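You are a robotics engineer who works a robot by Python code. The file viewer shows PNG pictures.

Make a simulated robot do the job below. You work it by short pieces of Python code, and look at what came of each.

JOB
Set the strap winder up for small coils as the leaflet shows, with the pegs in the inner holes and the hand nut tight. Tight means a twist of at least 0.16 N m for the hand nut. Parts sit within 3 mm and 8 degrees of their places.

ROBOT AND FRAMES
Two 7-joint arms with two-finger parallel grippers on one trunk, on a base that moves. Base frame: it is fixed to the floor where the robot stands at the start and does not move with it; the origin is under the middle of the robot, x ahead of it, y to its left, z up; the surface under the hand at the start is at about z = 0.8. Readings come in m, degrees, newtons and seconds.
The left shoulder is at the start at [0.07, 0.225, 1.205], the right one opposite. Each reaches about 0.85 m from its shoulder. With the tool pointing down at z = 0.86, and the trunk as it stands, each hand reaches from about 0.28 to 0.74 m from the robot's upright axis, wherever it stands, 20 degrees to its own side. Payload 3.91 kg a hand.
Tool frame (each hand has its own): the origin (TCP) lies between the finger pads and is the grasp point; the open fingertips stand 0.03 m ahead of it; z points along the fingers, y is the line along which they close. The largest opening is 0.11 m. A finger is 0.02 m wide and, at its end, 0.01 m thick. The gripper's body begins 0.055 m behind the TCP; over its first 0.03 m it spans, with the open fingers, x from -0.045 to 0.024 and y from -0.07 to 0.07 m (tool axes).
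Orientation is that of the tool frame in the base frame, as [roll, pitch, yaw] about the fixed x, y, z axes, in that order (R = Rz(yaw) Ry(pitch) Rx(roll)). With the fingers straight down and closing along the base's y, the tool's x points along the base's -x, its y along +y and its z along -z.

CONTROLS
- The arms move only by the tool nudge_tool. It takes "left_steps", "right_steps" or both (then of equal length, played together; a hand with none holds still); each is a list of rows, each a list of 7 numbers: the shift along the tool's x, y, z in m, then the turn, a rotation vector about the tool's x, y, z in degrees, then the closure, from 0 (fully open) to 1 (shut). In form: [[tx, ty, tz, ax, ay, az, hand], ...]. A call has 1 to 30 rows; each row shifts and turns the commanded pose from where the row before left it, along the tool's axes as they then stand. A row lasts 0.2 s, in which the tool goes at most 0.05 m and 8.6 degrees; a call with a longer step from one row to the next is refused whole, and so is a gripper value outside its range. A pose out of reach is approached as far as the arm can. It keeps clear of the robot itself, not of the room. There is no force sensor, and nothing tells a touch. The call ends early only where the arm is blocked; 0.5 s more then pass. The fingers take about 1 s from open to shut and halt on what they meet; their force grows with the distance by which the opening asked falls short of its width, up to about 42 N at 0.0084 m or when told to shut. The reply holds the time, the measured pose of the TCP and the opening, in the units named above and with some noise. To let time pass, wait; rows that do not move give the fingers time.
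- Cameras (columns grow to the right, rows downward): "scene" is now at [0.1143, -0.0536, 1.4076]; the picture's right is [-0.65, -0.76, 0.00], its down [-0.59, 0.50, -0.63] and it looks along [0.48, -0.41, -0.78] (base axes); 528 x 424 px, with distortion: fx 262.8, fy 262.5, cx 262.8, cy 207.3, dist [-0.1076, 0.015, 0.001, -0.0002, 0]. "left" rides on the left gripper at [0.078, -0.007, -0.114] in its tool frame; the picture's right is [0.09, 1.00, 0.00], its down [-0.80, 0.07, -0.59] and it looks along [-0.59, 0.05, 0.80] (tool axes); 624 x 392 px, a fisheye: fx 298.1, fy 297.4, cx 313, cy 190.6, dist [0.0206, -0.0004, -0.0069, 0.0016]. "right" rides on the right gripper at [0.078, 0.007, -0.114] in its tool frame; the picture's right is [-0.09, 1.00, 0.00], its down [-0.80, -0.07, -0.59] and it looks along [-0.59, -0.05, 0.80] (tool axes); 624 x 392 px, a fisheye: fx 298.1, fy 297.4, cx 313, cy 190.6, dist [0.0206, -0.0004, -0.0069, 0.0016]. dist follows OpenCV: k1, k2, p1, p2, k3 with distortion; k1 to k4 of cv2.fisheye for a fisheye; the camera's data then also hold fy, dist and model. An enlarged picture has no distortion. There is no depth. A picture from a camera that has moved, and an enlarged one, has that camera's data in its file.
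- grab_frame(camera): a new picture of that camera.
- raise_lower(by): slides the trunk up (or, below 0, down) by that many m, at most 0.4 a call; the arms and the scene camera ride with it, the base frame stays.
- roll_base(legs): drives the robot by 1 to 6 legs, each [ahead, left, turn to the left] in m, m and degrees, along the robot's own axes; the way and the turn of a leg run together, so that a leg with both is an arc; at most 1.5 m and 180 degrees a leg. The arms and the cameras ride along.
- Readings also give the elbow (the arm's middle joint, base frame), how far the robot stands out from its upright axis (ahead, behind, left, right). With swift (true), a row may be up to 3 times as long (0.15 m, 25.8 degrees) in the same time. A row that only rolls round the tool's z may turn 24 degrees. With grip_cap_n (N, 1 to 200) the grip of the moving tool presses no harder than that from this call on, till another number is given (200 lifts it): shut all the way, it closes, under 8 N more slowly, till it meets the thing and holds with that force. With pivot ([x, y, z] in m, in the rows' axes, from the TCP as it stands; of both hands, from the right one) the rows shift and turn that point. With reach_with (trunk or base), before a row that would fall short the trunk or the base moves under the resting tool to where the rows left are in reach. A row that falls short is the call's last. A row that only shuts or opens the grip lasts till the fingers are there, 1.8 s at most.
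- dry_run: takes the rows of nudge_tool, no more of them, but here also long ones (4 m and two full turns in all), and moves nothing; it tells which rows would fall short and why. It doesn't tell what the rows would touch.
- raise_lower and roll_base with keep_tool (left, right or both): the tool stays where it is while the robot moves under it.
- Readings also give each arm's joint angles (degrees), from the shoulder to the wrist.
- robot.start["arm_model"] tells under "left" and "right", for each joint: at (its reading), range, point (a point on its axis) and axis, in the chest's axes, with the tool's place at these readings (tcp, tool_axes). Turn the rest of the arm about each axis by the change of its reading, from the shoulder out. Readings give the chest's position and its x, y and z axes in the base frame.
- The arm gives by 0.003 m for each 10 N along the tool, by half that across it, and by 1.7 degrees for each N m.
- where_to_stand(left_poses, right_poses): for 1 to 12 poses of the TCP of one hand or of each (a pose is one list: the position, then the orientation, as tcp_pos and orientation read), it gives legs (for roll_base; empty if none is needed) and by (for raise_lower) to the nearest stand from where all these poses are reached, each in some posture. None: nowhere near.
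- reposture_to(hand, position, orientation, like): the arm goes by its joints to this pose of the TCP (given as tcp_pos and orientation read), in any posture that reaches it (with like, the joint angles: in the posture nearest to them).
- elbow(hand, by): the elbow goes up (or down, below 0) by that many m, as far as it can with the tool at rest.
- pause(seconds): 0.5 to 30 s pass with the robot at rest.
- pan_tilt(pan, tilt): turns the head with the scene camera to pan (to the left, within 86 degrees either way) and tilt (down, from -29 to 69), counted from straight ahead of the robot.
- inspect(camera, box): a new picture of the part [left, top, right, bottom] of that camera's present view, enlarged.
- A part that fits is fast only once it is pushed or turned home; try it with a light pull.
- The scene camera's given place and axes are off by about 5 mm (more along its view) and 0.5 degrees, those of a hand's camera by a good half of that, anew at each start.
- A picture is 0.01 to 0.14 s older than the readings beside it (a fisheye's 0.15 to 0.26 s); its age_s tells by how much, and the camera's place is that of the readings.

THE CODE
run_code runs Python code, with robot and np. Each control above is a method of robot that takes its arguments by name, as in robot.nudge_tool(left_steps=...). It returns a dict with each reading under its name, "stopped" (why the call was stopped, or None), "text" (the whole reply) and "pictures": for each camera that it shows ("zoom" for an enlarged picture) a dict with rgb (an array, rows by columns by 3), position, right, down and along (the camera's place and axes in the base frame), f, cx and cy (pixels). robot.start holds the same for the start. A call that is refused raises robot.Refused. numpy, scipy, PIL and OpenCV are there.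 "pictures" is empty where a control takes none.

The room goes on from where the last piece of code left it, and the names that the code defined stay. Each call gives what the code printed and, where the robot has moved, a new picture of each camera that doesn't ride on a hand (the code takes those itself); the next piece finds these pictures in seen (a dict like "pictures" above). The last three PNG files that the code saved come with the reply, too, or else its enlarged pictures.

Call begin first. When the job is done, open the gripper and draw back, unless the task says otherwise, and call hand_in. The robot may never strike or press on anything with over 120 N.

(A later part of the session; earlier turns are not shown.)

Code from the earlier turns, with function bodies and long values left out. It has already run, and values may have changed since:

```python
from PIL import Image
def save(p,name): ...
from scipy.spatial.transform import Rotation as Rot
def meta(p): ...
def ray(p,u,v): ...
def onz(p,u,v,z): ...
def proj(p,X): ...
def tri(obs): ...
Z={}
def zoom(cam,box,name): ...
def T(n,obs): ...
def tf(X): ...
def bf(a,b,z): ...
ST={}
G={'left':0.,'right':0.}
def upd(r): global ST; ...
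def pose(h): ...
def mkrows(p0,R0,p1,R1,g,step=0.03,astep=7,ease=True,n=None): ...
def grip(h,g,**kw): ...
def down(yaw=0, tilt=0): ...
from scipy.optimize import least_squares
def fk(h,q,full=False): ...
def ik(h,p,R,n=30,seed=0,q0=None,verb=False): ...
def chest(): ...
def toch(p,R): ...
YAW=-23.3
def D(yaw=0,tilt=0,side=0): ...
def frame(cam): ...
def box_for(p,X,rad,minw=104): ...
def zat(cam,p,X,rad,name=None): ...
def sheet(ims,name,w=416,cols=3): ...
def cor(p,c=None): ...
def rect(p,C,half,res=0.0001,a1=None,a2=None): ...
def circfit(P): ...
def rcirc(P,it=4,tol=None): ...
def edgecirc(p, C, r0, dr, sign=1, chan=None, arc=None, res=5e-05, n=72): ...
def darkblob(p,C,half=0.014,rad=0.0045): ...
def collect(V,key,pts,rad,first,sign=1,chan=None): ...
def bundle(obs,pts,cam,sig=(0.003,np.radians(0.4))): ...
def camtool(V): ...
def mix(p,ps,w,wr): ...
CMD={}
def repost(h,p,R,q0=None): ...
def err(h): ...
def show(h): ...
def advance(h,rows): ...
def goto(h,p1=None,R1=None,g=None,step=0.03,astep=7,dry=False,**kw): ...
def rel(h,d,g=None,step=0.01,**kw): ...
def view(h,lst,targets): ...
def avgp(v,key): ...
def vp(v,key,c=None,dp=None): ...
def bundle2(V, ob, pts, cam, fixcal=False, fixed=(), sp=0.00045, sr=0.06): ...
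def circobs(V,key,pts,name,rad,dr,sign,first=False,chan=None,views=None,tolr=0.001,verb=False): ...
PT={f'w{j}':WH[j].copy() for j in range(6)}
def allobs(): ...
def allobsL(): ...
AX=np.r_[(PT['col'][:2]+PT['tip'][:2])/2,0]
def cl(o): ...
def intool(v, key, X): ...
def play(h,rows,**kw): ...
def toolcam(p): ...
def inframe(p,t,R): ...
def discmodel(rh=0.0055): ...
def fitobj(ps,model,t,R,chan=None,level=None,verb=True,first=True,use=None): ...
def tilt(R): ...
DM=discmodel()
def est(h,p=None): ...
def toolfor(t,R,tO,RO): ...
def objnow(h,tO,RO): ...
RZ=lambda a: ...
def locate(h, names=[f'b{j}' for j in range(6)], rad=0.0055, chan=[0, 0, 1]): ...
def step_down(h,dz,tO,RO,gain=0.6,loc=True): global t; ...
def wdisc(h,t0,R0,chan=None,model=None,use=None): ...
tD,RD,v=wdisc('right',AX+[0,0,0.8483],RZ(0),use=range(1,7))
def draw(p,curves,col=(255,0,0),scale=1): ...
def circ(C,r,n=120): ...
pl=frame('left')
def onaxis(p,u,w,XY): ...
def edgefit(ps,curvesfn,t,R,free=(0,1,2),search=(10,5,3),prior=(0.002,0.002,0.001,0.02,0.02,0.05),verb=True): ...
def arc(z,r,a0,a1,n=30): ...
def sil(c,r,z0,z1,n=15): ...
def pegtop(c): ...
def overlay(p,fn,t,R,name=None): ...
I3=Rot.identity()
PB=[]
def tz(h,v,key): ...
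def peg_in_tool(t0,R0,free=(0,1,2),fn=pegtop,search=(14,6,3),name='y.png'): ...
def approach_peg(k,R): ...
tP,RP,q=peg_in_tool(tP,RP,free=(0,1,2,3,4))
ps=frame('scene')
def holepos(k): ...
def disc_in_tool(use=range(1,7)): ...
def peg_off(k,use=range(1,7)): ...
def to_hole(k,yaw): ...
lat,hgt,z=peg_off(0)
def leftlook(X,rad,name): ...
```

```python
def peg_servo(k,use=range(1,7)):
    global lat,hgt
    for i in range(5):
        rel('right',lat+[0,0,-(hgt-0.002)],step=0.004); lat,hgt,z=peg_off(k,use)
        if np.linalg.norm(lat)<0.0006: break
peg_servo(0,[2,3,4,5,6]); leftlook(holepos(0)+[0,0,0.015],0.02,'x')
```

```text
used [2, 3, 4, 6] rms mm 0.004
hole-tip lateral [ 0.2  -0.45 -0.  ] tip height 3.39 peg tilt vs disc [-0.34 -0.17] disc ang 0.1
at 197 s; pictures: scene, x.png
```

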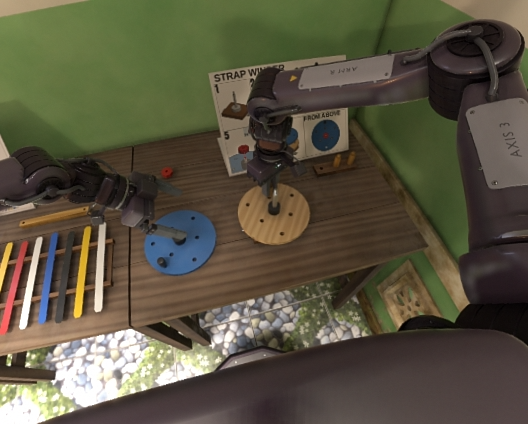

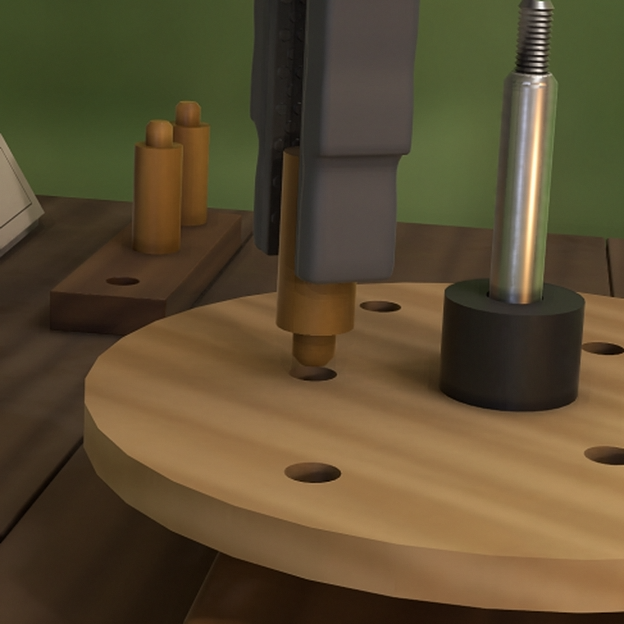

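```python
U=[2,3,4,5,6]
rel('right',lat+[0,0,-(hgt+0.004)],step=0.002); lat,hgt,z=peg_off(0,U); show('right')
if hgt<-0.002:
    rel('right',[0,0,-(hgt+0.009)-0.0008],step=0.002); lat,hgt,z=peg_off(0,U); show('right')
leftlook(holepos(0)+[0,0,0.015],0.02,'x')
```

```text
used [2, 3, 4, 6] rms mm 0.003
hole-tip lateral [-0.32  0.2   0.  ] tip height -4.45 peg tilt vs disc [-0.35 -0.18] disc ang -0.12
right cmd tf [ 0.6407 -0.1551  0.8975] read-cmd mm [2.7 0.1 2.3] deg [-0.1   0.17 -0.5 ] open 0.0169 q [105, 25, -125, 84, -62, 16, 120] out 0.419
used [2, 3, 4, 6] rms mm 0.005
hole-tip lateral [-0.31 -0.3   0.  ] tip height -8.44 peg tilt vs disc [-0.35 -0.18] disc ang -0.24
right cmd tf [ 0.6407 -0.1551  0.8922] read-cmd mm [2.9 0.8 2.6] deg [-0.1   0.17 -0.5 ] open 0.0169 q [104, 25, -126, 84, -62, 15, 120] out 0.418
at 201 s; pictures: scene, x.png
```

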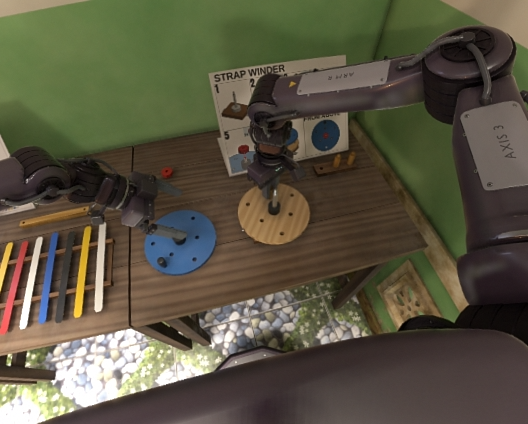

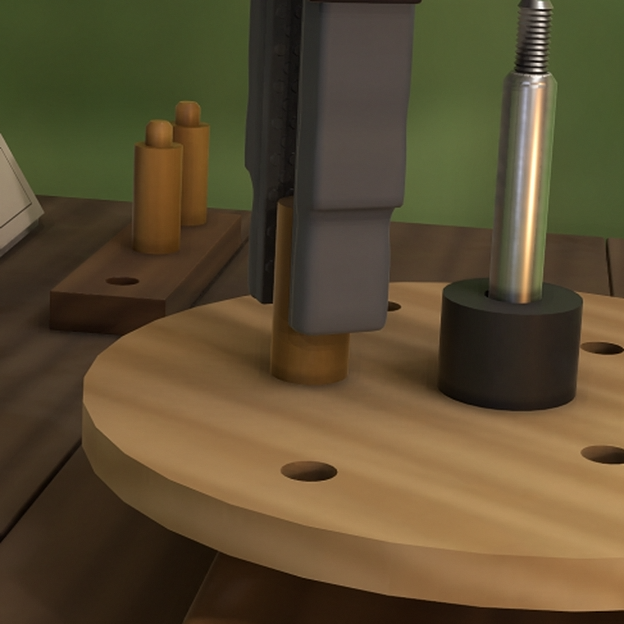

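```python
def release_peg():
    rel('right',[0,0,0.0005]); grip('right',cl(0.030)); upd(robot.pause(seconds=0.5))
    rel('right',[0,0,0.105],step=0.02)
release_peg(); leftlook(AX+[0,0,0.88],0.06,'x')
goto('right',bf(0.66,-0.33,0.98),D(0),g=cl(0.036))
repost('right',bf(0.66,-0.33,0.98),D(0)); show('right')
def dry(h,wps):
    p0,R0=CMD[h]; rows=[]
    for p1,R1 in wps:
        rows+=mkrows(p0,R0,np.array(p1),R1,G[h],0.03,20,ease=False); p0,R0=np.array(p1),R1
    print(robot.dry_run(**{h+'_steps':rows[:30]})['text'])
for k in (1,0):
    dry('right',[(np.r_[PB[k][:2],0.92],D(0)),(np.r_[PB[k][:2],0.855],D(0)),(np.r_[PB[k][:2],0.93],D(0))])
```

```text
right cmd tf [ 0.66 -0.33  0.98] read-cmd mm [-0.3 -0.5 -1.1] deg [-0.  0. -0.] open 0.036 q [114, 44, -126, 79, -74, 20, 123] out 0.502
every row is in reach
right hand would fall short: row 7 (row 7: joint 3 at its end (1 is at the shoulder); short by 0.011 m and 0.0 degrees; another posture of the arm reaches the last pose; with reach_with the robot looks for a place from which the rows are in reach)
at 208 s; pictures: scene, x.png
```

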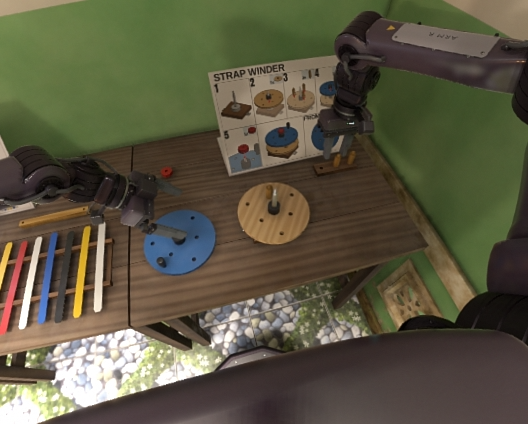

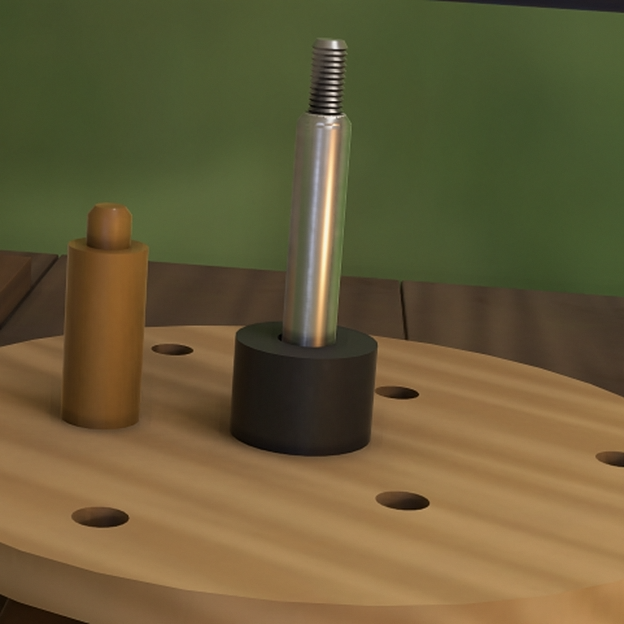

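```python
goto('right',np.r_[PB[1][:2],0.92],D(0))
tP,RP,q=approach_peg(1,D(0))
def take_peg():
    global tP,RP
    if np.linalg.norm(tP[:2])>0.001:
        rel('right',np.r_[CMD['right'][1].apply(tP)[:2],0]); tP[:2]=0
    grip('right',1.0,grip_cap_n=25); upd(robot.pause(seconds=0.5)); show('right')
    rel('right',[0,0,0.015],step=0.004); show('right')
    rel('right',[0,0,0.045],step=0.015); show('right')
    tP,RP,q=peg_in_tool(tP,RP,free=(0,1,2,3,4))
assert np.linalg.norm(tP[:2])<0.003
take_peg()
```

```text
edgefit n 133 med px 0.29 dx mm [ 0.05  0.43 -0.44] deg [0. 0. 0.]
peg in tool [ 0.26  1.71 68.58] [ 0.01 -0.05]
offset [-0.0003  0.0016 -0.0686]
right cmd tf [ 0.7385 -0.4028  0.857 ] read-cmd mm [0.6 0.4 0.2] deg [-0.  0. -0.] open 0.036 q [87, 24, -133, 26, -64, 37, 103] out 0.469
  edgefit n 133 med px 0.48 dx mm [-0.37  0.56 -1.17] deg [0. 0. 0.]
peg in tool [ 0.37 -0.45 40.42] [-0.02  0.  ]
right cmd tf [ 0.7385 -0.4028  0.857 ] read-cmd mm [0.8 0.4 0.4] deg [ 0.  -0.1  0.1] open 0.0171 q [87, 24, -132, 26, -64, 37, 103] out 0.469
right cmd tf [ 0.7385 -0.4028  0.872 ] read-cmd mm [-0.3 -0.7  0.2] deg [-0.  -0.1 -0. ] open 0.0171 q [89, 25, -131, 29, -66, 35, 102] out 0.469
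right cmd tf [ 0.7385 -0.4028  0.917 ] read-cmd mm [-0.7 -0.3 -1.1] deg [ 0.  -0.1  0.1] open 0.0171 q [95, 28, -130, 34, -71, 33, 100] out 0.469
  edgefit n 134 med px 0.35 dx mm [0.13 0.92 0.1 ] deg [-0.13 -0.44  0.  ]
peg in tool [ 0.5   0.47 40.53] [ 0.44 -0.06]
at 220 s; pictures: scene, y.png
```

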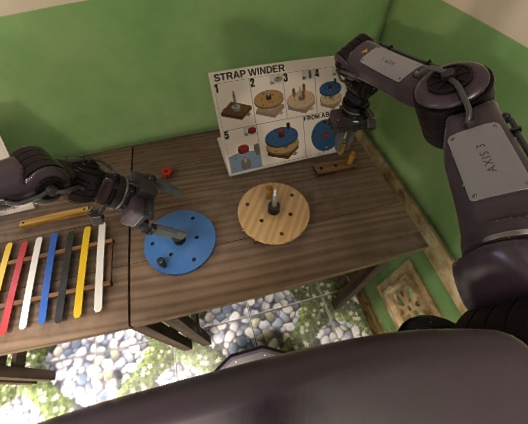

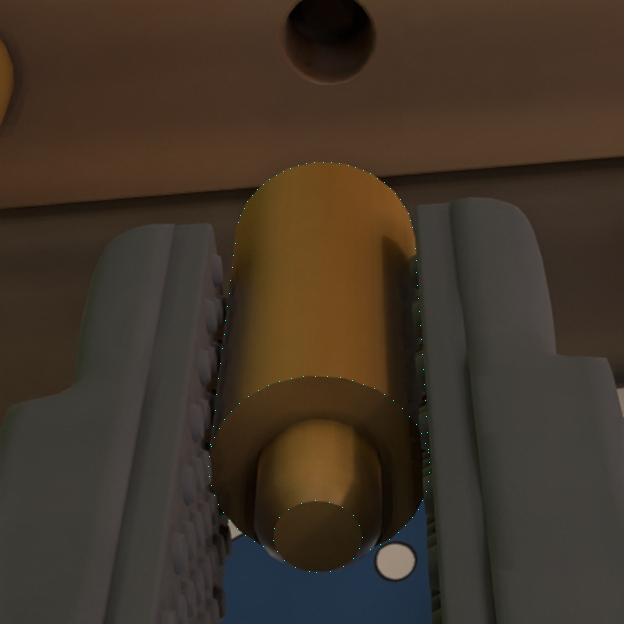

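```python
goto('right',bf(0.67,-0.33,0.97),D(0)); goto('right',bf(0.62,-0.26,1.01),D(0))
to_hole(1,300)
lat,hgt,z=peg_off(1); save(z,'y.png'); leftlook(holepos(1)+[0,0,0.02],0.04,'x')
```

```text
right cmd tf [ 0.5755 -0.1153  0.9134] read-cmd mm [-0.7 -0.8  1.6] deg [-0.24  0.21 -0.2 ] open 0.0171 q [113, 24, -129, 102, -57, 15, -134] out 0.409
used [4, 5] rms mm 0.0
hole-tip lateral [1.44 0.61 0.01] tip height 13.92 peg tilt vs disc [0.28 0.42] disc ang -0.19
at 237 s; pictures: scene, y.png, x.png
```

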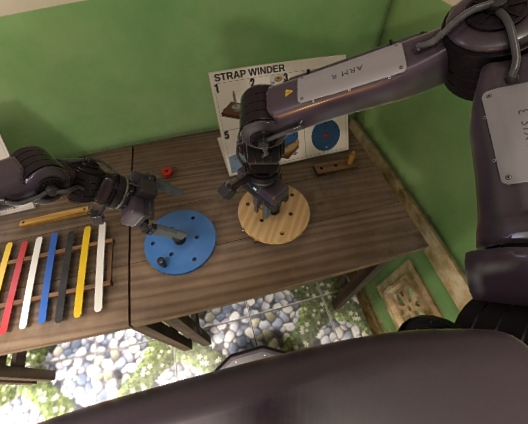

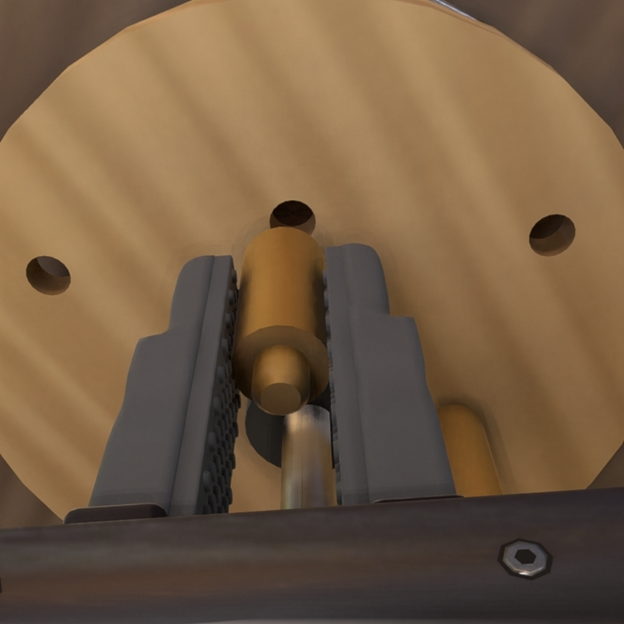

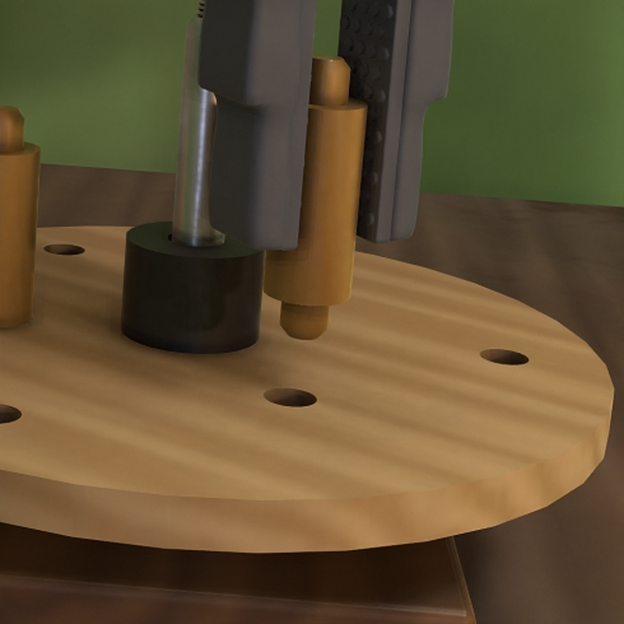

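```python
def fitobj(ps,model,t,R,chan=None,verb=True,first=True,use=None,pri=(0.005,0.005,0.005,0.1,0.1,0.1)):
    t0,R0=np.array(t,float),R; x=np.zeros(6); pri=np.array(pri)
    for it in range(3):
        ob=[]
        for p in ps:
            q=inframe(p,t,R)
            for j,(X,rad) in enumerate(model):
                if use is not None and j not in use: continue
                C=darkblob(q,X,0.009,rad) if (it==0 and first and j>0) else X
                if C is None: continue
                e=edgecirc(q,C,rad,0.002 if it==0 else 0.0012,1,chan)
                if e is not None and e[3]<0.00015 and e[2]>0.7 and abs(e[1]-rad)<0.0004: ob.append((p,j,ray(p,*proj(q,e[0])[0])))
        def f(x):
            RR=R0*Rot.from_rotvec(x[3:]); tt=t0+x[:3]
            return np.r_[np.concatenate([np.cross(tt+RR.apply(model[j][0])-p['position'],r)/0.00005 for p,j,r in ob]),x/pri]
        s=least_squares(f,x,x_scale=0.001); x=s.x; t=t0+x[:3]; R=R0*Rot.from_rotvec(x[3:])
    if verb: print('used',[j for p,j,r in ob],'rms mm',(np.sqrt((s.fun[:3*len(ob)]**2).mean())*0.05).round(3))
    return t,R
def disc_in_tool(use=range(1,7)):
    upd(robot.pause(seconds=0.5)); p=frame('right'); p['cam']='right'; P,R=est('right',p)
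    t0,R0=R.inv().apply(tD-P),R.inv()*RD; pt=toolcam(p)
    z=zat('right',pt,t0,0.085); t,RR=fitobj([toolcam(z)],DM,t0,R0,use=use,first=True,pri=(.002,.002,.002,.003,.003,.1))
    return t,RR,P,R,z
U=[4,5]
lat,hgt,z=peg_off(1,U); peg_servo(1,U); leftlook(holepos(1)+[0,0,0.015],0.02,'x')
```

```text
used [4, 5] rms mm 0.0
hole-tip lateral [ 1.49  0.71 -0.  ] tip height 14.11 peg tilt vs disc [-0.06  0.45] disc ang -0.32
used [4, 5] rms mm 0.0
hole-tip lateral [ 0.1  -0.14  0.  ] tip height 1.61 peg tilt vs disc [-0.01  0.42] disc ang -0.22
at 239 s; pictures: scene, x.png
```

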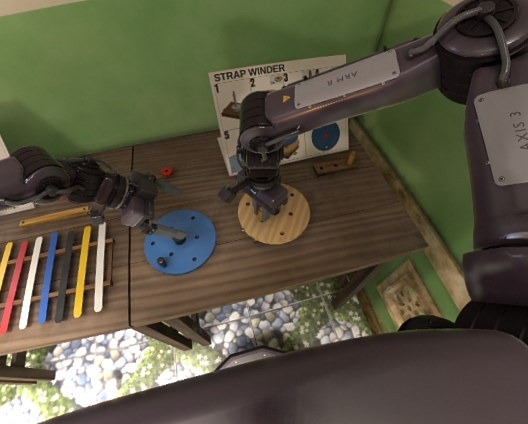

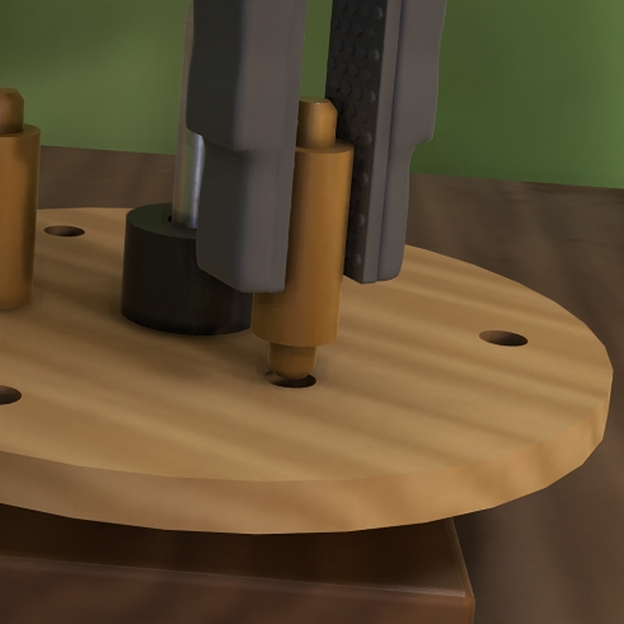

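```python
def push_peg(k,U):
    global lat,hgt
    rel('right',lat+[0,0,-(hgt+0.004)],step=0.002); lat,hgt,z=peg_off(k,U); show('right')
    if hgt<-0.002:
        rel('right',[0,0,-(hgt+0.009)-0.0008],step=0.002); lat,hgt,z=peg_off(k,U); show('right')
    leftlook(holepos(k)+[0,0,0.015],0.02,'x')
push_peg(1,U)
```

```text
used [4, 5] rms mm 0.001
hole-tip lateral [-0.07 -0.46  0.  ] tip height -4.55 peg tilt vs disc [-0.05  0.39] disc ang -0.89
right cmd tf [ 0.5771 -0.1148  0.8957] read-cmd mm [ 0.3  0.9 -0.8] deg [-0.24  0.21 -0.2 ] open 0.0171 q [109, 25, -127, 100, -59, 12, -136] out 0.411
used [4, 5] rms mm 0.001
hole-tip lateral [-0.12 -0.57  0.  ] tip height -8.66 peg tilt vs disc [-0.15  0.51] disc ang -0.94
right cmd tf [ 0.5771 -0.1148  0.8904] read-cmd mm [-0.1  1.2  0.2] deg [-0.32  0.16 -0.2 ] open 0.0171 q [108, 24, -127, 100, -58, 11, -136] out 0.41
at 243 s; pictures: scene, x.png
```

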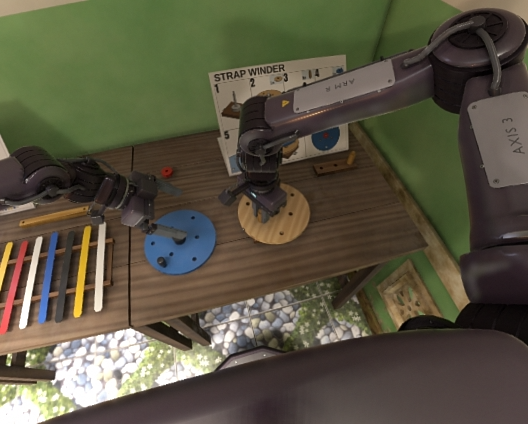

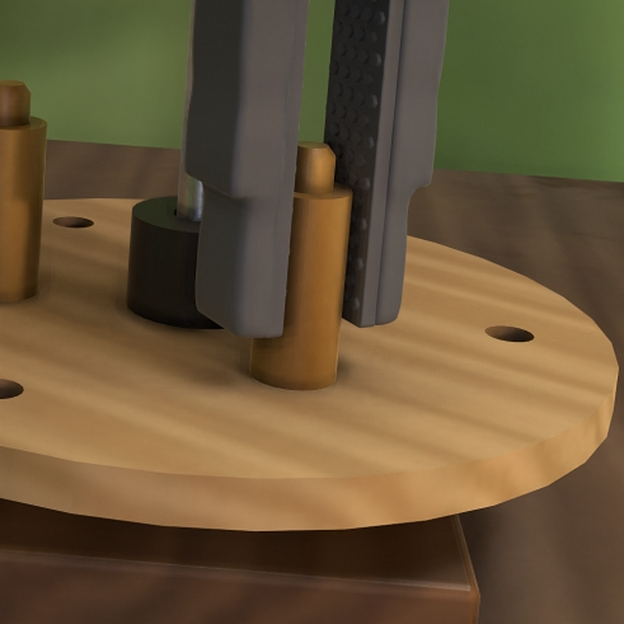

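```python
release_peg(); leftlook(AX+[0,0,0.88],0.06,'x')
goto('right',bf(0.60,-0.25,1.0),None)
for y in (200,100,0): goto('right',None,D(y),astep=15)
goto('right',bf(0.66,-0.36,0.97),D(0,12),g=cl(0.036))
repost('right',bf(0.66,-0.36,0.97),D(0,12)); show('right')
Rk=D(0,12); zt=Rk.apply([0,0,1])
base=PB[0]+[0,0,0.026]-0.016*zt
dry('right',[(base+[0,0,0.07],Rk),(base,Rk),(base+[0,0,0.07],Rk)])
print(tf(base))
```

```text
right cmd tf [ 0.66 -0.36  0.97] read-cmd mm [ 0.3 -0.9 -0.7] deg [-0.   0.3  0.1] open 0.0358 q [111, 58, -119, 89, -69, 5, 121] out 0.546
every row is in reach
[ 0.73540326 -0.45449311  0.8563504 ]
at 260 s; pictures: scene, x.png
```

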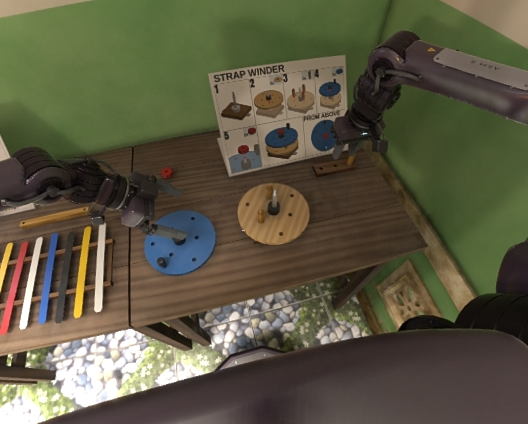

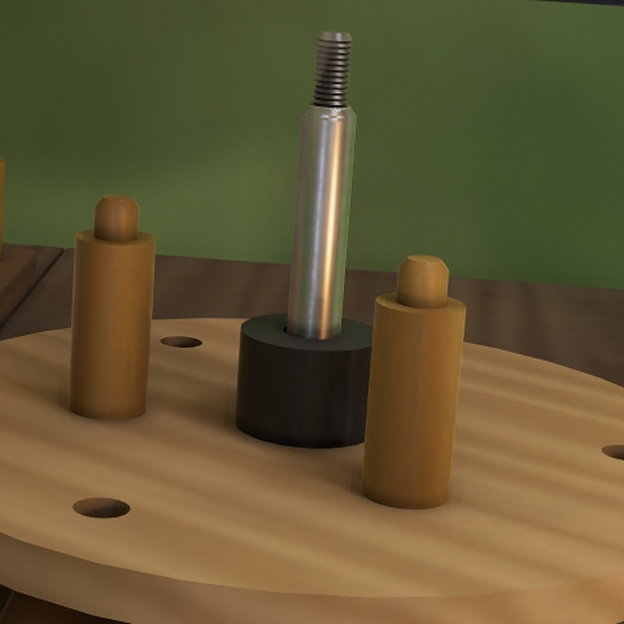

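```python
goto('right',base+[0,0,0.06],Rk); show('right')
goto('right',base+[0,0,0.028],Rk,step=0.015); upd(robot.pause(seconds=0.5)); show('right')
P,Rr=est('right'); t,RR,q=peg_in_tool(Rr.inv().apply(PB[0]-P),Rr.inv())
d=Rr.apply(t)+(base-PB[0]); print(tf(d))
rel('right',d,step=0.008); upd(robot.pause(seconds=0.5)); show('right')
P,Rr=est('right'); tP,RP,q=peg_in_tool(Rr.inv().apply(PB[0]-P),Rr.inv()); print('grasp point in tool',tP+RP.apply([0,0,0.026]))
```

```text
right cmd tf [ 0.7354 -0.4545  0.9164] read-cmd mm [-0.1 -1.6 -1.7] deg [-0.   0.   0.1] open 0.0358 q [98, 46, -122, 52, -60, 18, 102] out 0.521
right cmd tf [ 0.7354 -0.4545  0.8844] read-cmd mm [ 0.2 -0.1  0.1] deg [-0.   0.   0.1] open 0.0358 q [94, 45, -122, 50, -55, 18, 104] out 0.52
  edgefit n 133 med px 0.27 dx mm [-0.5   0.89 -0.24] deg [0. 0. 0.]
peg in tool [11.37  0.7  68.32] [-11.95  -0.04]
[-0.00019693  0.00065986 -0.02753913]
right cmd tf [ 0.7352 -0.4538  0.8568] read-cmd mm [-0.4 -0.6  0.4] deg [-0.   0.   0.1] open 0.0358 q [90, 43, -122, 48, -53, 18, 104] out 0.519
  edgefit n 127 med px 0.25 dx mm [ 0.55  0.98 -0.21] deg [0. 0. 0.]
peg in tool [ 5.48  0.59 41.36] [-11.87  -0.03]
grasp point in tool [9.03089086e-05 5.76621051e-04 1.59264996e-02]
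at 267 s; pictures: scene, y.png
```

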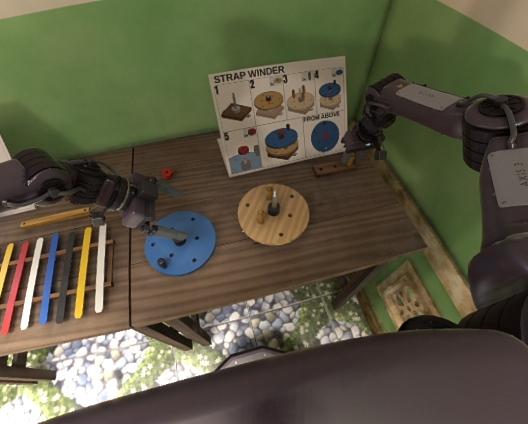

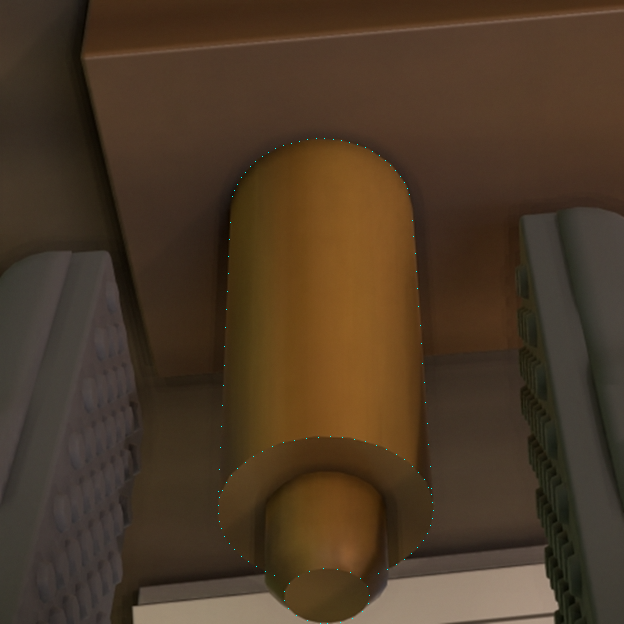

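```python
grip('right',1.0,grip_cap_n=25); upd(robot.pause(seconds=0.5)); show('right')
rel('right',[0,0,0.015],step=0.004); show('right')
rel('right',[0,0,0.045],step=0.015); show('right')
tP,RP,q=peg_in_tool(tP,RP,free=(0,1,2,3,4),name='w.png')
assert 0.015<ST['right_opening']<0.019
goto('right',bf(0.66,-0.33,0.98),D(0,12)); show('right')
H=holepos(2); R=D(60,12); off=R.apply(tP)
goto('right',np.r_[(H-off)[:2],1.01],R); show('right')
goto('right',H+[0,0,0.07]-off,R,step=0.02)
goto('right',H+[0,0,0.022]-off,R,step=0.015); show('right')
U=[5,6]
lat,hgt,z=peg_off(2,U); save(z,'y.png'); leftlook(holepos(2)+[0,0,0.02],0.04,'x')
```

```text
right cmd tf [ 0.7352 -0.4538  0.8568] read-cmd mm [-0.7 -0.9  0.8] deg [0.2  0.2  0.04] open 0.0167 q [90, 43, -122, 47, -53, 19, 103] out 0.52
right cmd tf [ 0.7352 -0.4538  0.8718] read-cmd mm [0.3 0.  0.8] deg [0.2  0.2  0.04] open 0.0167 q [92, 44, -121, 48, -55, 18, 103] out 0.52
right cmd tf [ 0.7352 -0.4538  0.9168] read-cmd mm [-1.1 -0.   0.9] deg [0.2  0.2  0.04] open 0.0167 q [97, 46, -120, 52, -60, 17, 102] out 0.52
  edgefit n 125 med px 0.33 dx mm [-0.13 -0.11  0.12] deg [-0.07 -0.24  0.  ]
peg in tool [ 5.35  0.48 41.48] [-11.63  -0.06]
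right cmd tf [ 0.66 -0.33  0.98] read-cmd mm [-0.7 -0.3  1.9] deg [0.1  0.1  0.02] open 0.0167 q [109, 57, -115, 91, -71, 3, 125] out 0.541
right cmd tf [ 0.5745 -0.1958  1.01  ] read-cmd mm [-2.4  0.2 -0.3] deg [-0.09  0.05  0.2 ] open 0.0167 q [113, 55, -110, 112, -72, 12, 88] out 0.536
right cmd tf [ 0.5745 -0.1958  0.9146] read-cmd mm [-0.6 -0.9  1.3] deg [-0.09  0.05  0.2 ] open 0.0167 q [104, 54, -117, 110, -60, 3, 86] out 0.533
used [5, 6] rms mm 0.0
hole-tip lateral [-0.66  0.46 -0.  ] tip height 12.85 peg tilt vs disc [-0.04 -0.35] disc ang -1.08
at 281 s; pictures: scene, w.png, y.png, x.png
```

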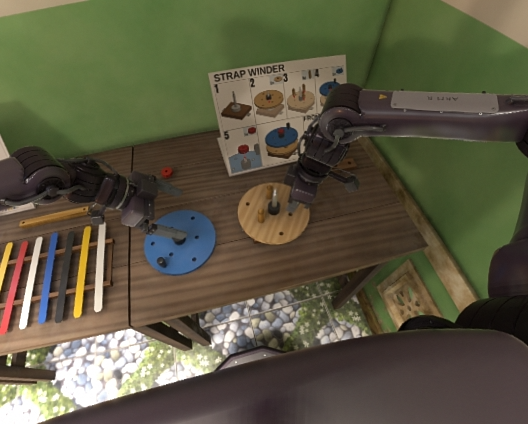

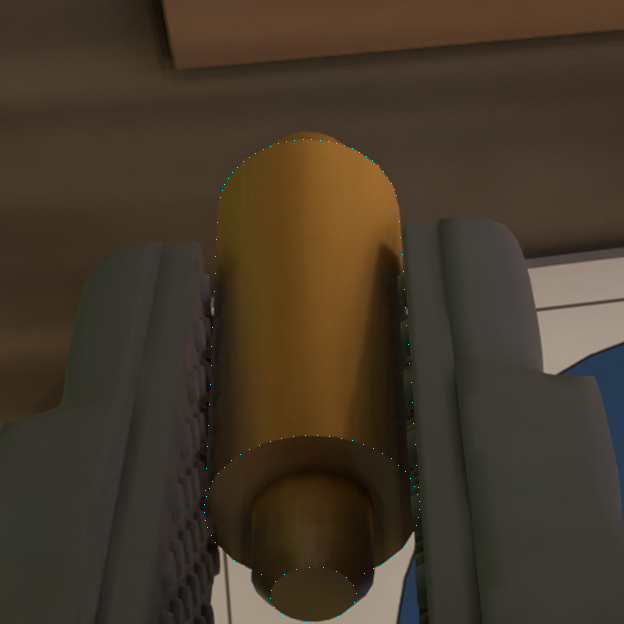

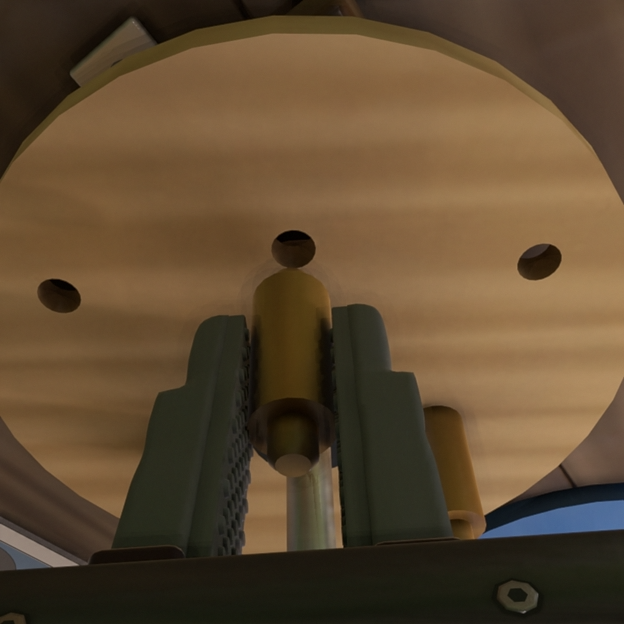

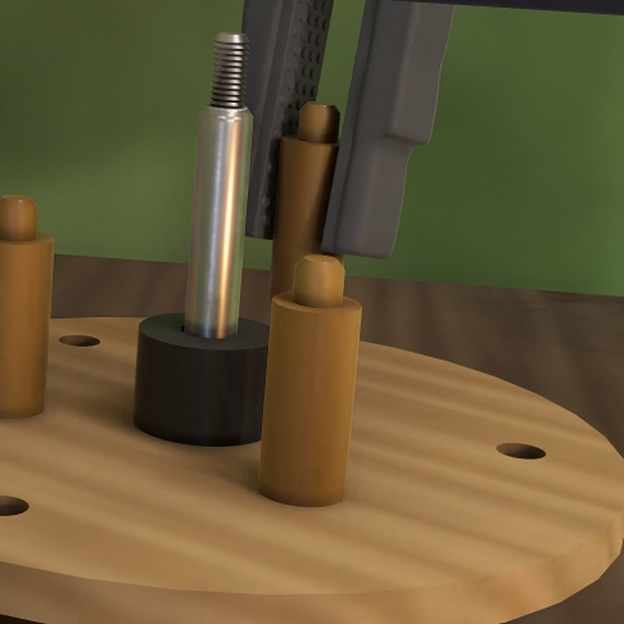

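```python
peg_servo(2,U); push_peg(2,U)
ps=frame('scene'); ps['cam']='scene'; zat('scene',ps,holepos(2)+[0,0,0.02],0.06,'y')
```

```text
used [5, 6] rms mm 0.0
hole-tip lateral [ 0.1   0.14 -0.  ] tip height 1.49 peg tilt vs disc [-0.14 -0.36] disc ang -1.0
used [5, 6] rms mm 0.0
hole-tip lateral [-0.26 -0.22  0.  ] tip height -2.8 peg tilt vs disc [-0.16 -0.34] disc ang -0.93
right cmd tf [ 0.5739 -0.1952  0.8983] read-cmd mm [-0.1 -0.5  1.7] deg [-0.09  0.05  0.2 ] open 0.0167 q [101, 53, -118, 109, -58, 2, 85] out 0.531
used [5, 6] rms mm 0.0
hole-tip lateral [-0.32 -0.28  0.  ] tip height -8.64 peg tilt vs disc [-0.22 -0.45] disc ang -0.85
right cmd tf [ 0.5739 -0.1952  0.8913] read-cmd mm [ 1.1 -0.8  2.2] deg [-0.  -0.   0.2] open 0.0167 q [100, 53, -118, 108, -58, 1, 84] out 0.531
at 287 s; pictures: scene, x.png, y.png
```

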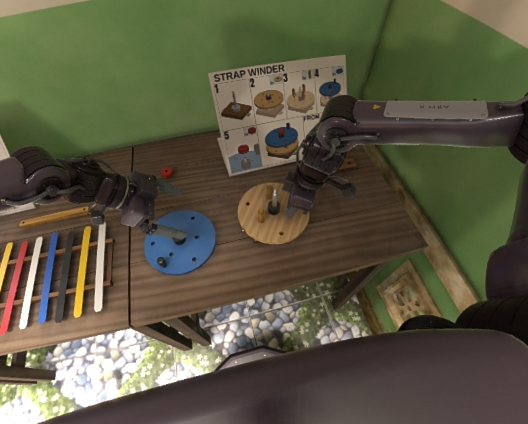

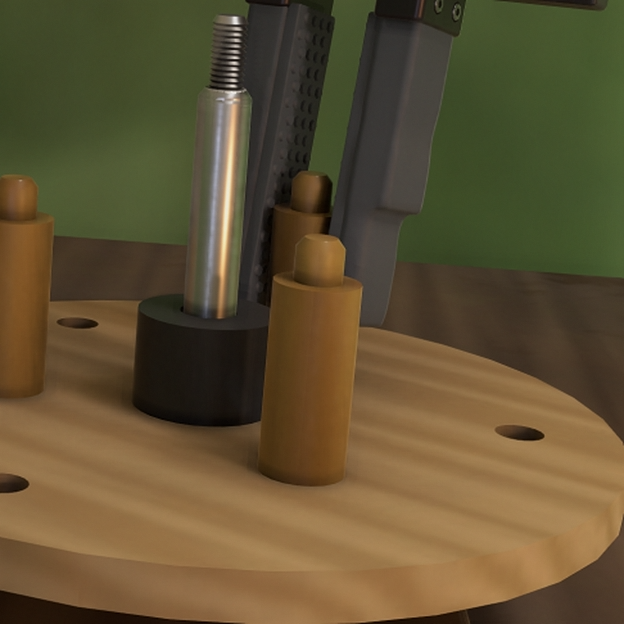

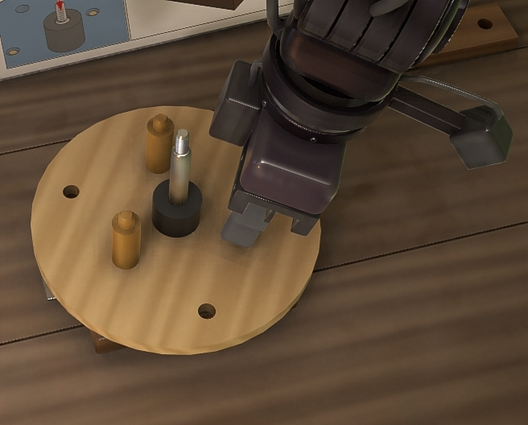

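```python
release_peg()
goto('right',bf(0.62,-0.17,1.01),D(30),g=0.0); show('right')
tD,RD,v=wdisc('right',tD,RD,use=[4,5,6]); save(v['full'],'x.png')
q=vp(v,'d'); ims=[]
for k in range(3):
    tp,Rp=edgefit([q],pegtop,holepos(k),I3,search=(6,3,2),free=(0,1,2)); print(k,(tf(tp-holepos(k))*1000).round(2)); q=dict(q); 
save(v['z']['d'],'y.png')
ps=frame('scene'); ps['cam']='scene'; zat('scene',ps,AX+[0,0,0.87],0.09,'w')
```

```text
right cmd tf [ 0.62 -0.17  1.01] read-cmd mm [ 0.3  0.1 -1.1] deg [0.02 0.36 0.1 ] open 0.1096 q [118, 32, -121, 94, -74, 22, 120] out 0.45
used [4, 5, 6] rms mm 0.004
disc [ 3.000e-01 -7.000e-01  8.505e+02] tilt [ 0.47 -0.41] ang -0.69
  edgefit n 131 med px 0.13 dx mm [ 0.08 -0.26  0.23] deg [0. 0. 0.]
0 [ 0.18 -0.21  0.23]
  edgefit n 133 med px 0.25 dx mm [ 0.2   0.41 -0.25] deg [0. 0. 0.]
1 [ 0.02  0.45 -0.25]
  edgefit n 132 med px 0.25 dx mm [ 0.51  0.26 -0.69] deg [0. 0. 0.]
2 [ 0.36  0.44 -0.69]
at 294 s; pictures: scene, x.png, y.png, w.png
```

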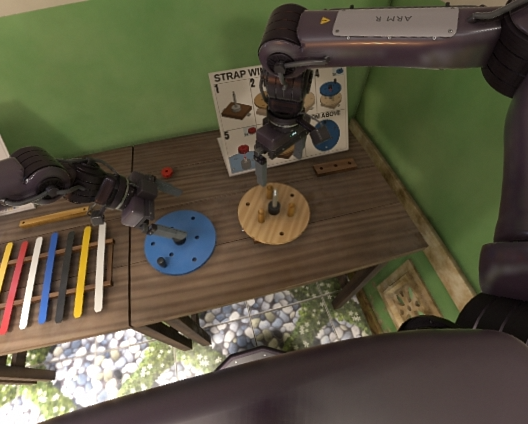

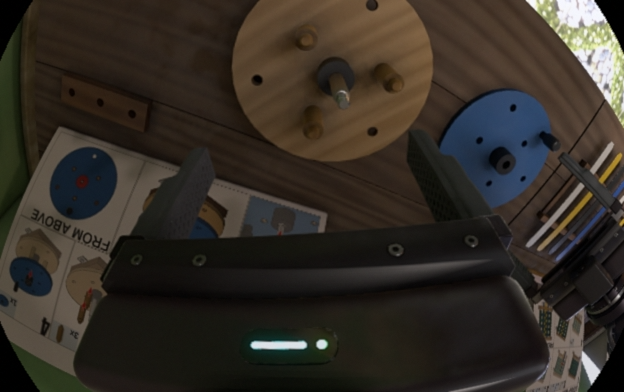

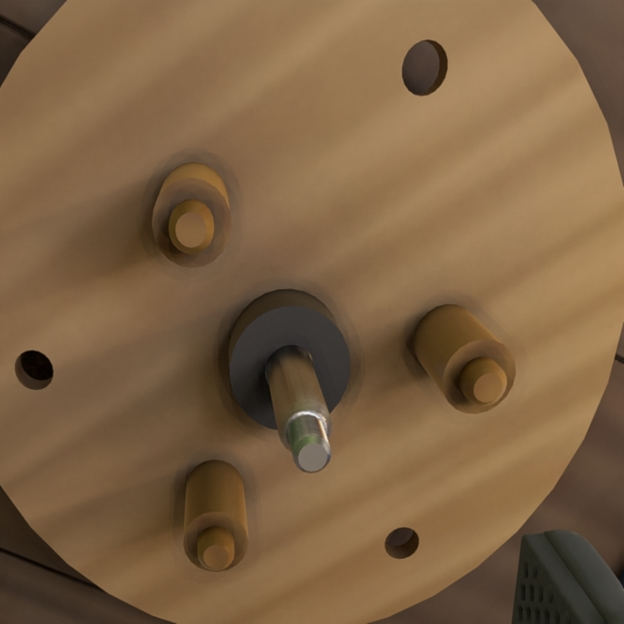

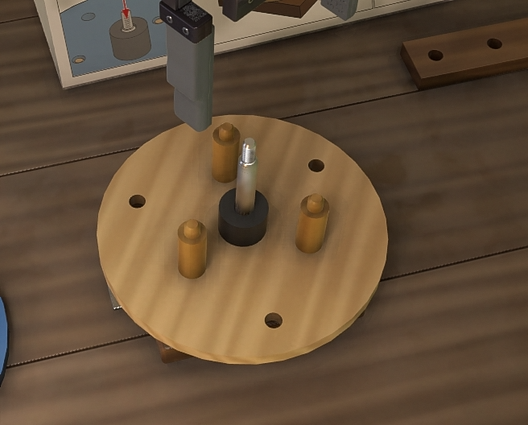

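```python
goto('right',bf(0.64,-0.37,0.98),D(80)); show('right')
goto('left',bf(0.60,0.10,0.97),D(-60,0),g=cl(0.06))
hb=PT['bhub']
goto('left',np.r_[hb[:2],0.95],D(-12.3)); repost('left',np.r_[hb[:2],0.95],D(-12.3)); show('left')
goto('left',np.r_[hb[:2],0.875],D(-12.3),step=0.02); show('left')
tB0,RB0=np.r_[hb[:2],0.8103],RZ(145.2)
def blue_in_tool(t0,R0,pri=(.003,.003,.003,.05,.05,.1),name='y.png'):
    upd(robot.pause(seconds=0.5)); p=frame('left'); p['cam']='left'; pt=toolcam(p)
    z=zat('left',pt,t0,0.08); t,R=fitobj([toolcam(z)],DM,t0,R0,chan=[0,0,1],pri=pri); save(z,name)
    print('blue in tool',(t*1000).round(2),tilt(R),R.as_euler('xyz',degrees=True)[2].round(2)); return t,R
P,R=est('left'); tB,RB=blue_in_tool(R.inv().apply(tB0-P),R.inv()*RB0)
```

```text
right cmd tf [ 0.64 -0.37  0.98] read-cmd mm [ 0.1 -0.1  0.5] deg [0.21 0.06 0.1 ] open 0.1096 q [120, 49, -135, 82, -71, 22, 40] out 0.52
left cmd tf [0.5965 0.1029 0.95  ] read-cmd mm [-0.4  0.6  0.5] deg [ 0.1  -0.02  0.1 ] open 0.0599 q [107, 24, -115, 94, -71, 14, 147] out 0.52
left cmd tf [0.5965 0.1029 0.875 ] read-cmd mm [ 0.  -0.4 -0.1] deg [ 0.1  -0.02  0.1 ] open 0.0599 q [98, 21, -118, 90, -65, 7, 145] out 0.521
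used [0, 1, 3, 4, 5, 6] rms mm 0.007
blue in tool [ 0.41  0.48 65.26] [0.01 0.14] 22.46
at 305 s; pictures: scene, y.png
```

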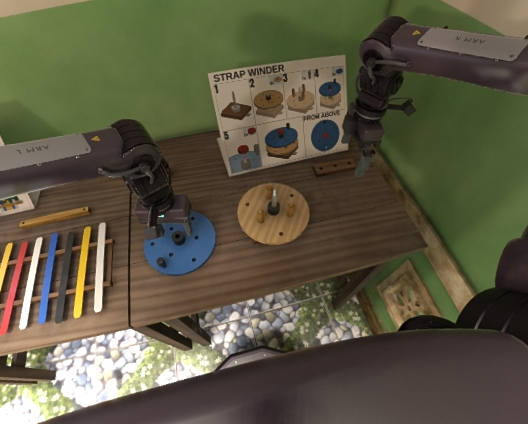

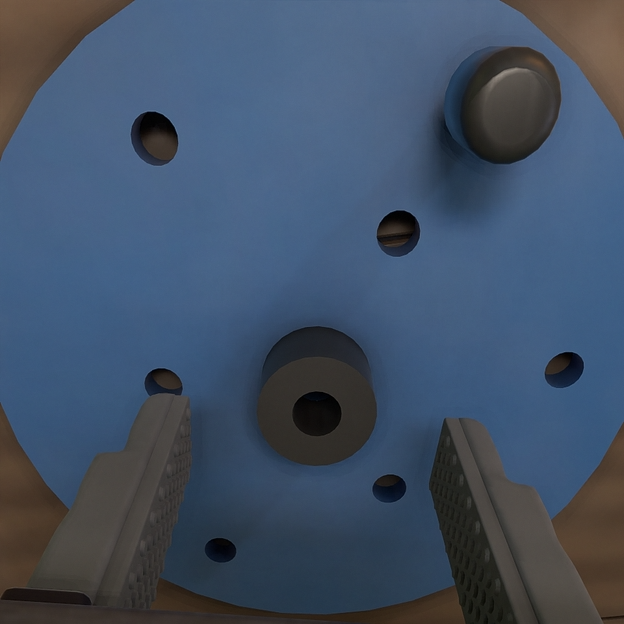

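```python
rel('left',np.r_[CMD['left'][1].apply(tB)[:2],-0.030],step=0.008); show('left')
grip('left',1.0,grip_cap_n=200); upd(robot.pause(seconds=0.5)); show('left')
rel('left',[0,0,0.03],step=0.008); show('left')
tB,RB=blue_in_tool(np.array([0,0,0.035]),RB)
```

```text
left cmd tf [0.5962 0.1034 0.845 ] read-cmd mm [-1.1 -0.8 -0.2] deg [ 0.1  -0.02 -0.  ] open 0.0599 q [96, 20, -121, 87, -62, 6, 145] out 0.52
left cmd tf [0.5962 0.1034 0.845 ] read-cmd mm [-0.2 -1.7  0. ] deg [ 0.22  0.06 -0.  ] open 0.029 q [96, 20, -121, 87, -62, 7, 145] out 0.52
left cmd tf [0.5962 0.1034 0.875 ] read-cmd mm [-0.8 -0.7 -0.2] deg [ 0.22  0.06 -0.  ] open 0.029 q [99, 21, -118, 90, -65, 8, 145] out 0.52
used [0, 1, 2, 4, 6] rms mm 0.005
blue in tool [-0.4  -0.11 34.65] [0.15 0.21] 22.48
at 310 s; pictures: scene, y.png
```

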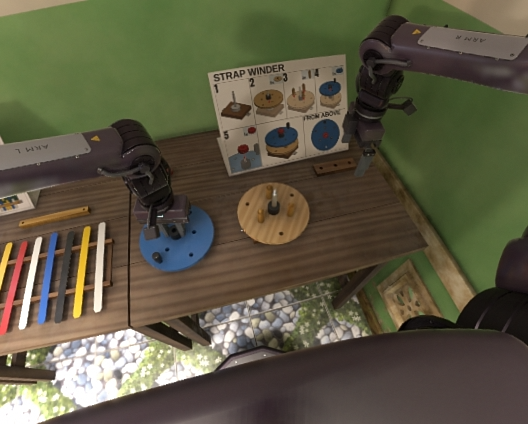

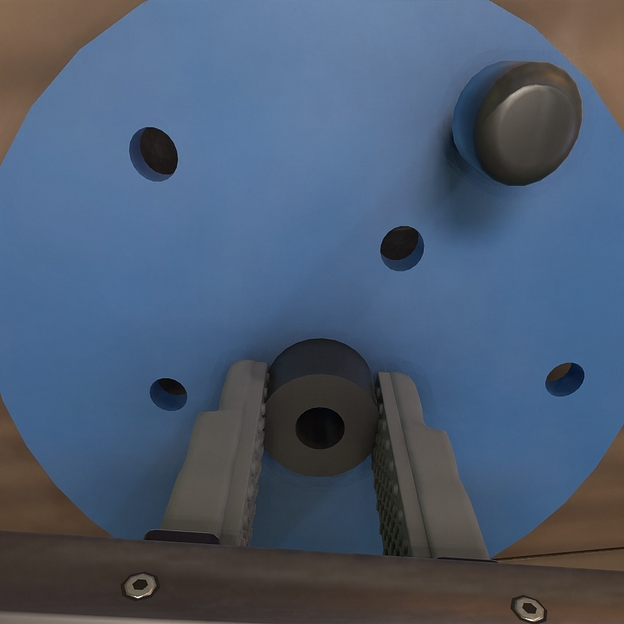

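```python
rel('left',[0,0,0.135],step=0.025)
ANG=-0.7
p,R=toolfor(AX+[0,0,0.975],RZ(ANG),tB,RB)
goto('left',bf(0.60,0.03,1.01),D(-85),astep=8); show('left')
goto('left',p,R,step=0.02,astep=8); show('left')
p,R=toolfor(AX+[0,0,0.956],RZ(ANG),tB,RB); goto('left',p,R,step=0.008)
tB,RB=blue_in_tool(tB,RB)
def bnow():
    global t
    t,R=objnow('left',tB,RB); c=CMD['left'][0]+CMD['left'][1].apply(tB)
    print('obj',(tf(t-AX)*1000).round(1).tolist(),'cmd',(tf(c-AX)*1000).round(1).tolist(),'tilt',tilt(R),'ang',(R.as_euler('xyz',degrees=True)[2]-YAW).round(2)); return t[2]-c[2]
bnow(); show('left')
ps=frame('scene'); ps['cam']='scene'; zs=zat('scene',ps,AX+[0,0,0.90],0.12,'x')
```

```text
left cmd tf [0.6  0.03 1.01] read-cmd mm [-1.   0.1 -0.4] deg [-0.21  0.08 -0.  ] open 0.029 q [120, 9, -121, 90, -64, 30, 84] out 0.52
NOTE ["left hand out of reach, approached as far as the arm can: row 11 (row 11: the arm would meet the robot's body; short by 0.008 m and 3.0 degrees)"]
Traceback (most recent call last):
  File "code56", line 6, in <module>
    goto('left',p,R,step=0.02,astep=8); show('left')
    ~~~~^^^^^^^^^^^^^^^^^^^^^^^^^^^^^^
  File "code20", line 28, in goto
    return play(h,rows,**kw)
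  File "code27", line 8, in play
    CMD[h]=pose(h); raise RuntimeError('stopped or short')
                    ^^^^^^^^^^^^^^^^^^^^^^^^^^^^^^^^^^^^^^
RuntimeError: stopped or short
at 319 s; pictures: scene
```

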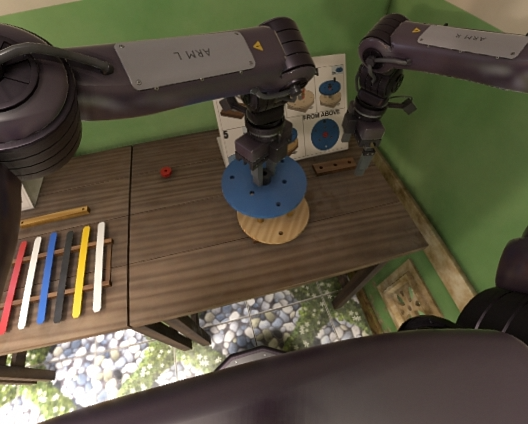

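```python
print(ST['text']); bnow()
def pl(p,R): return [float(x) for x in p]+[float(x) for x in R.as_euler('xyz',degrees=True)]
ps_=[pl(*toolfor(AX+[0,0,z],RZ(ANG),tB,RB)) for z in (0.975,0.94,0.895)]
print(robot.where_to_stand(left_poses=ps_)['text'])
dry('left',[toolfor(AX+[0,0,z],RZ(ANG),tB,RB) for z in (0.96,0.895)])
```

```text
clock: 318.7
left_tcp_pos: [0.5005, -0.3548, 1.0103]
left_orientation: [179.4, -0.3, 8.5]
left_opening: 0.029
left_joint angles: [112.4, -18.5, -114.8, 58.8, -72.6, 33.9, 19.1]
left_elbow: [0.4405, -0.058, 1.3213]
left hand out of reach, approached as far as the arm can: row 11 (row 11: the arm would meet the robot's body; short by 0.008 m and 3.0 degrees)
right_tcp_pos: [0.4416, -0.5933, 0.9805]
right_orientation: [179.9, 0.2, -123.2]
right_opening: 0.1096
right_joint angles: [121.3, 48.5, -135.7, 82.9, -71.1, 22.5, 40.7]
right_elbow: [0.1592, -0.5454, 1.3201]
left joints allow a turn about the tool's z of: [10.0, -160.0]
trunk travel left (down, up): [-0.72, 0.22]
robot x, y, heading: [0.0903, -0.0401, -22.3]
stands out: [0.608, 0.265, 0.292, 0.521]
chest position: [0.0964, -0.043, 1.2226]
chest axes: [[0.9234, -0.3838, -0.0048], [0.3838, 0.9234, 0.0023], [0.0036, -0.0039, 1.0]]
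head pan, tilt: [-15.1, 54.9]
Traceback (most recent call last):
  File "code57", line 2, in <module>
    print(ST['text']); bnow()
                       ^^^^
NameError: name 'bnow' is not defined
at 319 s; pictures: none, as the robot has not moved
```

```python
def bnow():
    global t
    t,R=objnow('left',tB,RB); c=CMD['left'][0]+CMD['left'][1].apply(tB)
    print('obj',(tf(t-AX)*1000).round(1).tolist(),'cmd',(tf(c-AX)*1000).round(1).tolist(),'tilt',tilt(R),'ang',(R.as_euler('xyz',degrees=True)[2]-YAW).round(2)); return t[2]-c[2]
bnow()
def pl(p,R): return [float(x) for x in p]+[float(x) for x in R.as_euler('xyz',degrees=True)]
ps_=[pl(*toolfor(AX+[0,0,z],RZ(ANG),tB,RB)) for z in (0.975,0.94,0.895)]
print(robot.where_to_stand(left_poses=ps_)['text'])
dry('left',[toolfor(AX+[0,0,z],RZ(ANG),tB,RB) for z in (0.96,0.895)])
r=upd(robot.pan_tilt(pan=0,tilt=69)); p=frame('scene'); save(p,'x.png'); Z['legs']=p
r=upd(robot.pan_tilt(pan=-15,tilt=55))
```

```text
obj [2.0, 25.2, 975.7] cmd [1.2, 25.7, 975.6] tilt [-0.13  0.35] ang 9.25
legs: [[0.075, 0.0, 0.0]]
by: 0.0
left hand would fall short: row 1, 2 (row 1: the arm would meet the robot's body; short by 0.013 m and 4.0 degrees; no clear posture reaches the last pose from here; it does with the base 0.1 m ahead and 0.0 to the left; it does with the tool turned by [-11.0, -10.0, 0.0] degrees about the base axes; with reach_with the robot looks for a place from which the rows are in reach)
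at 321 s; pictures: scene, x.png
```

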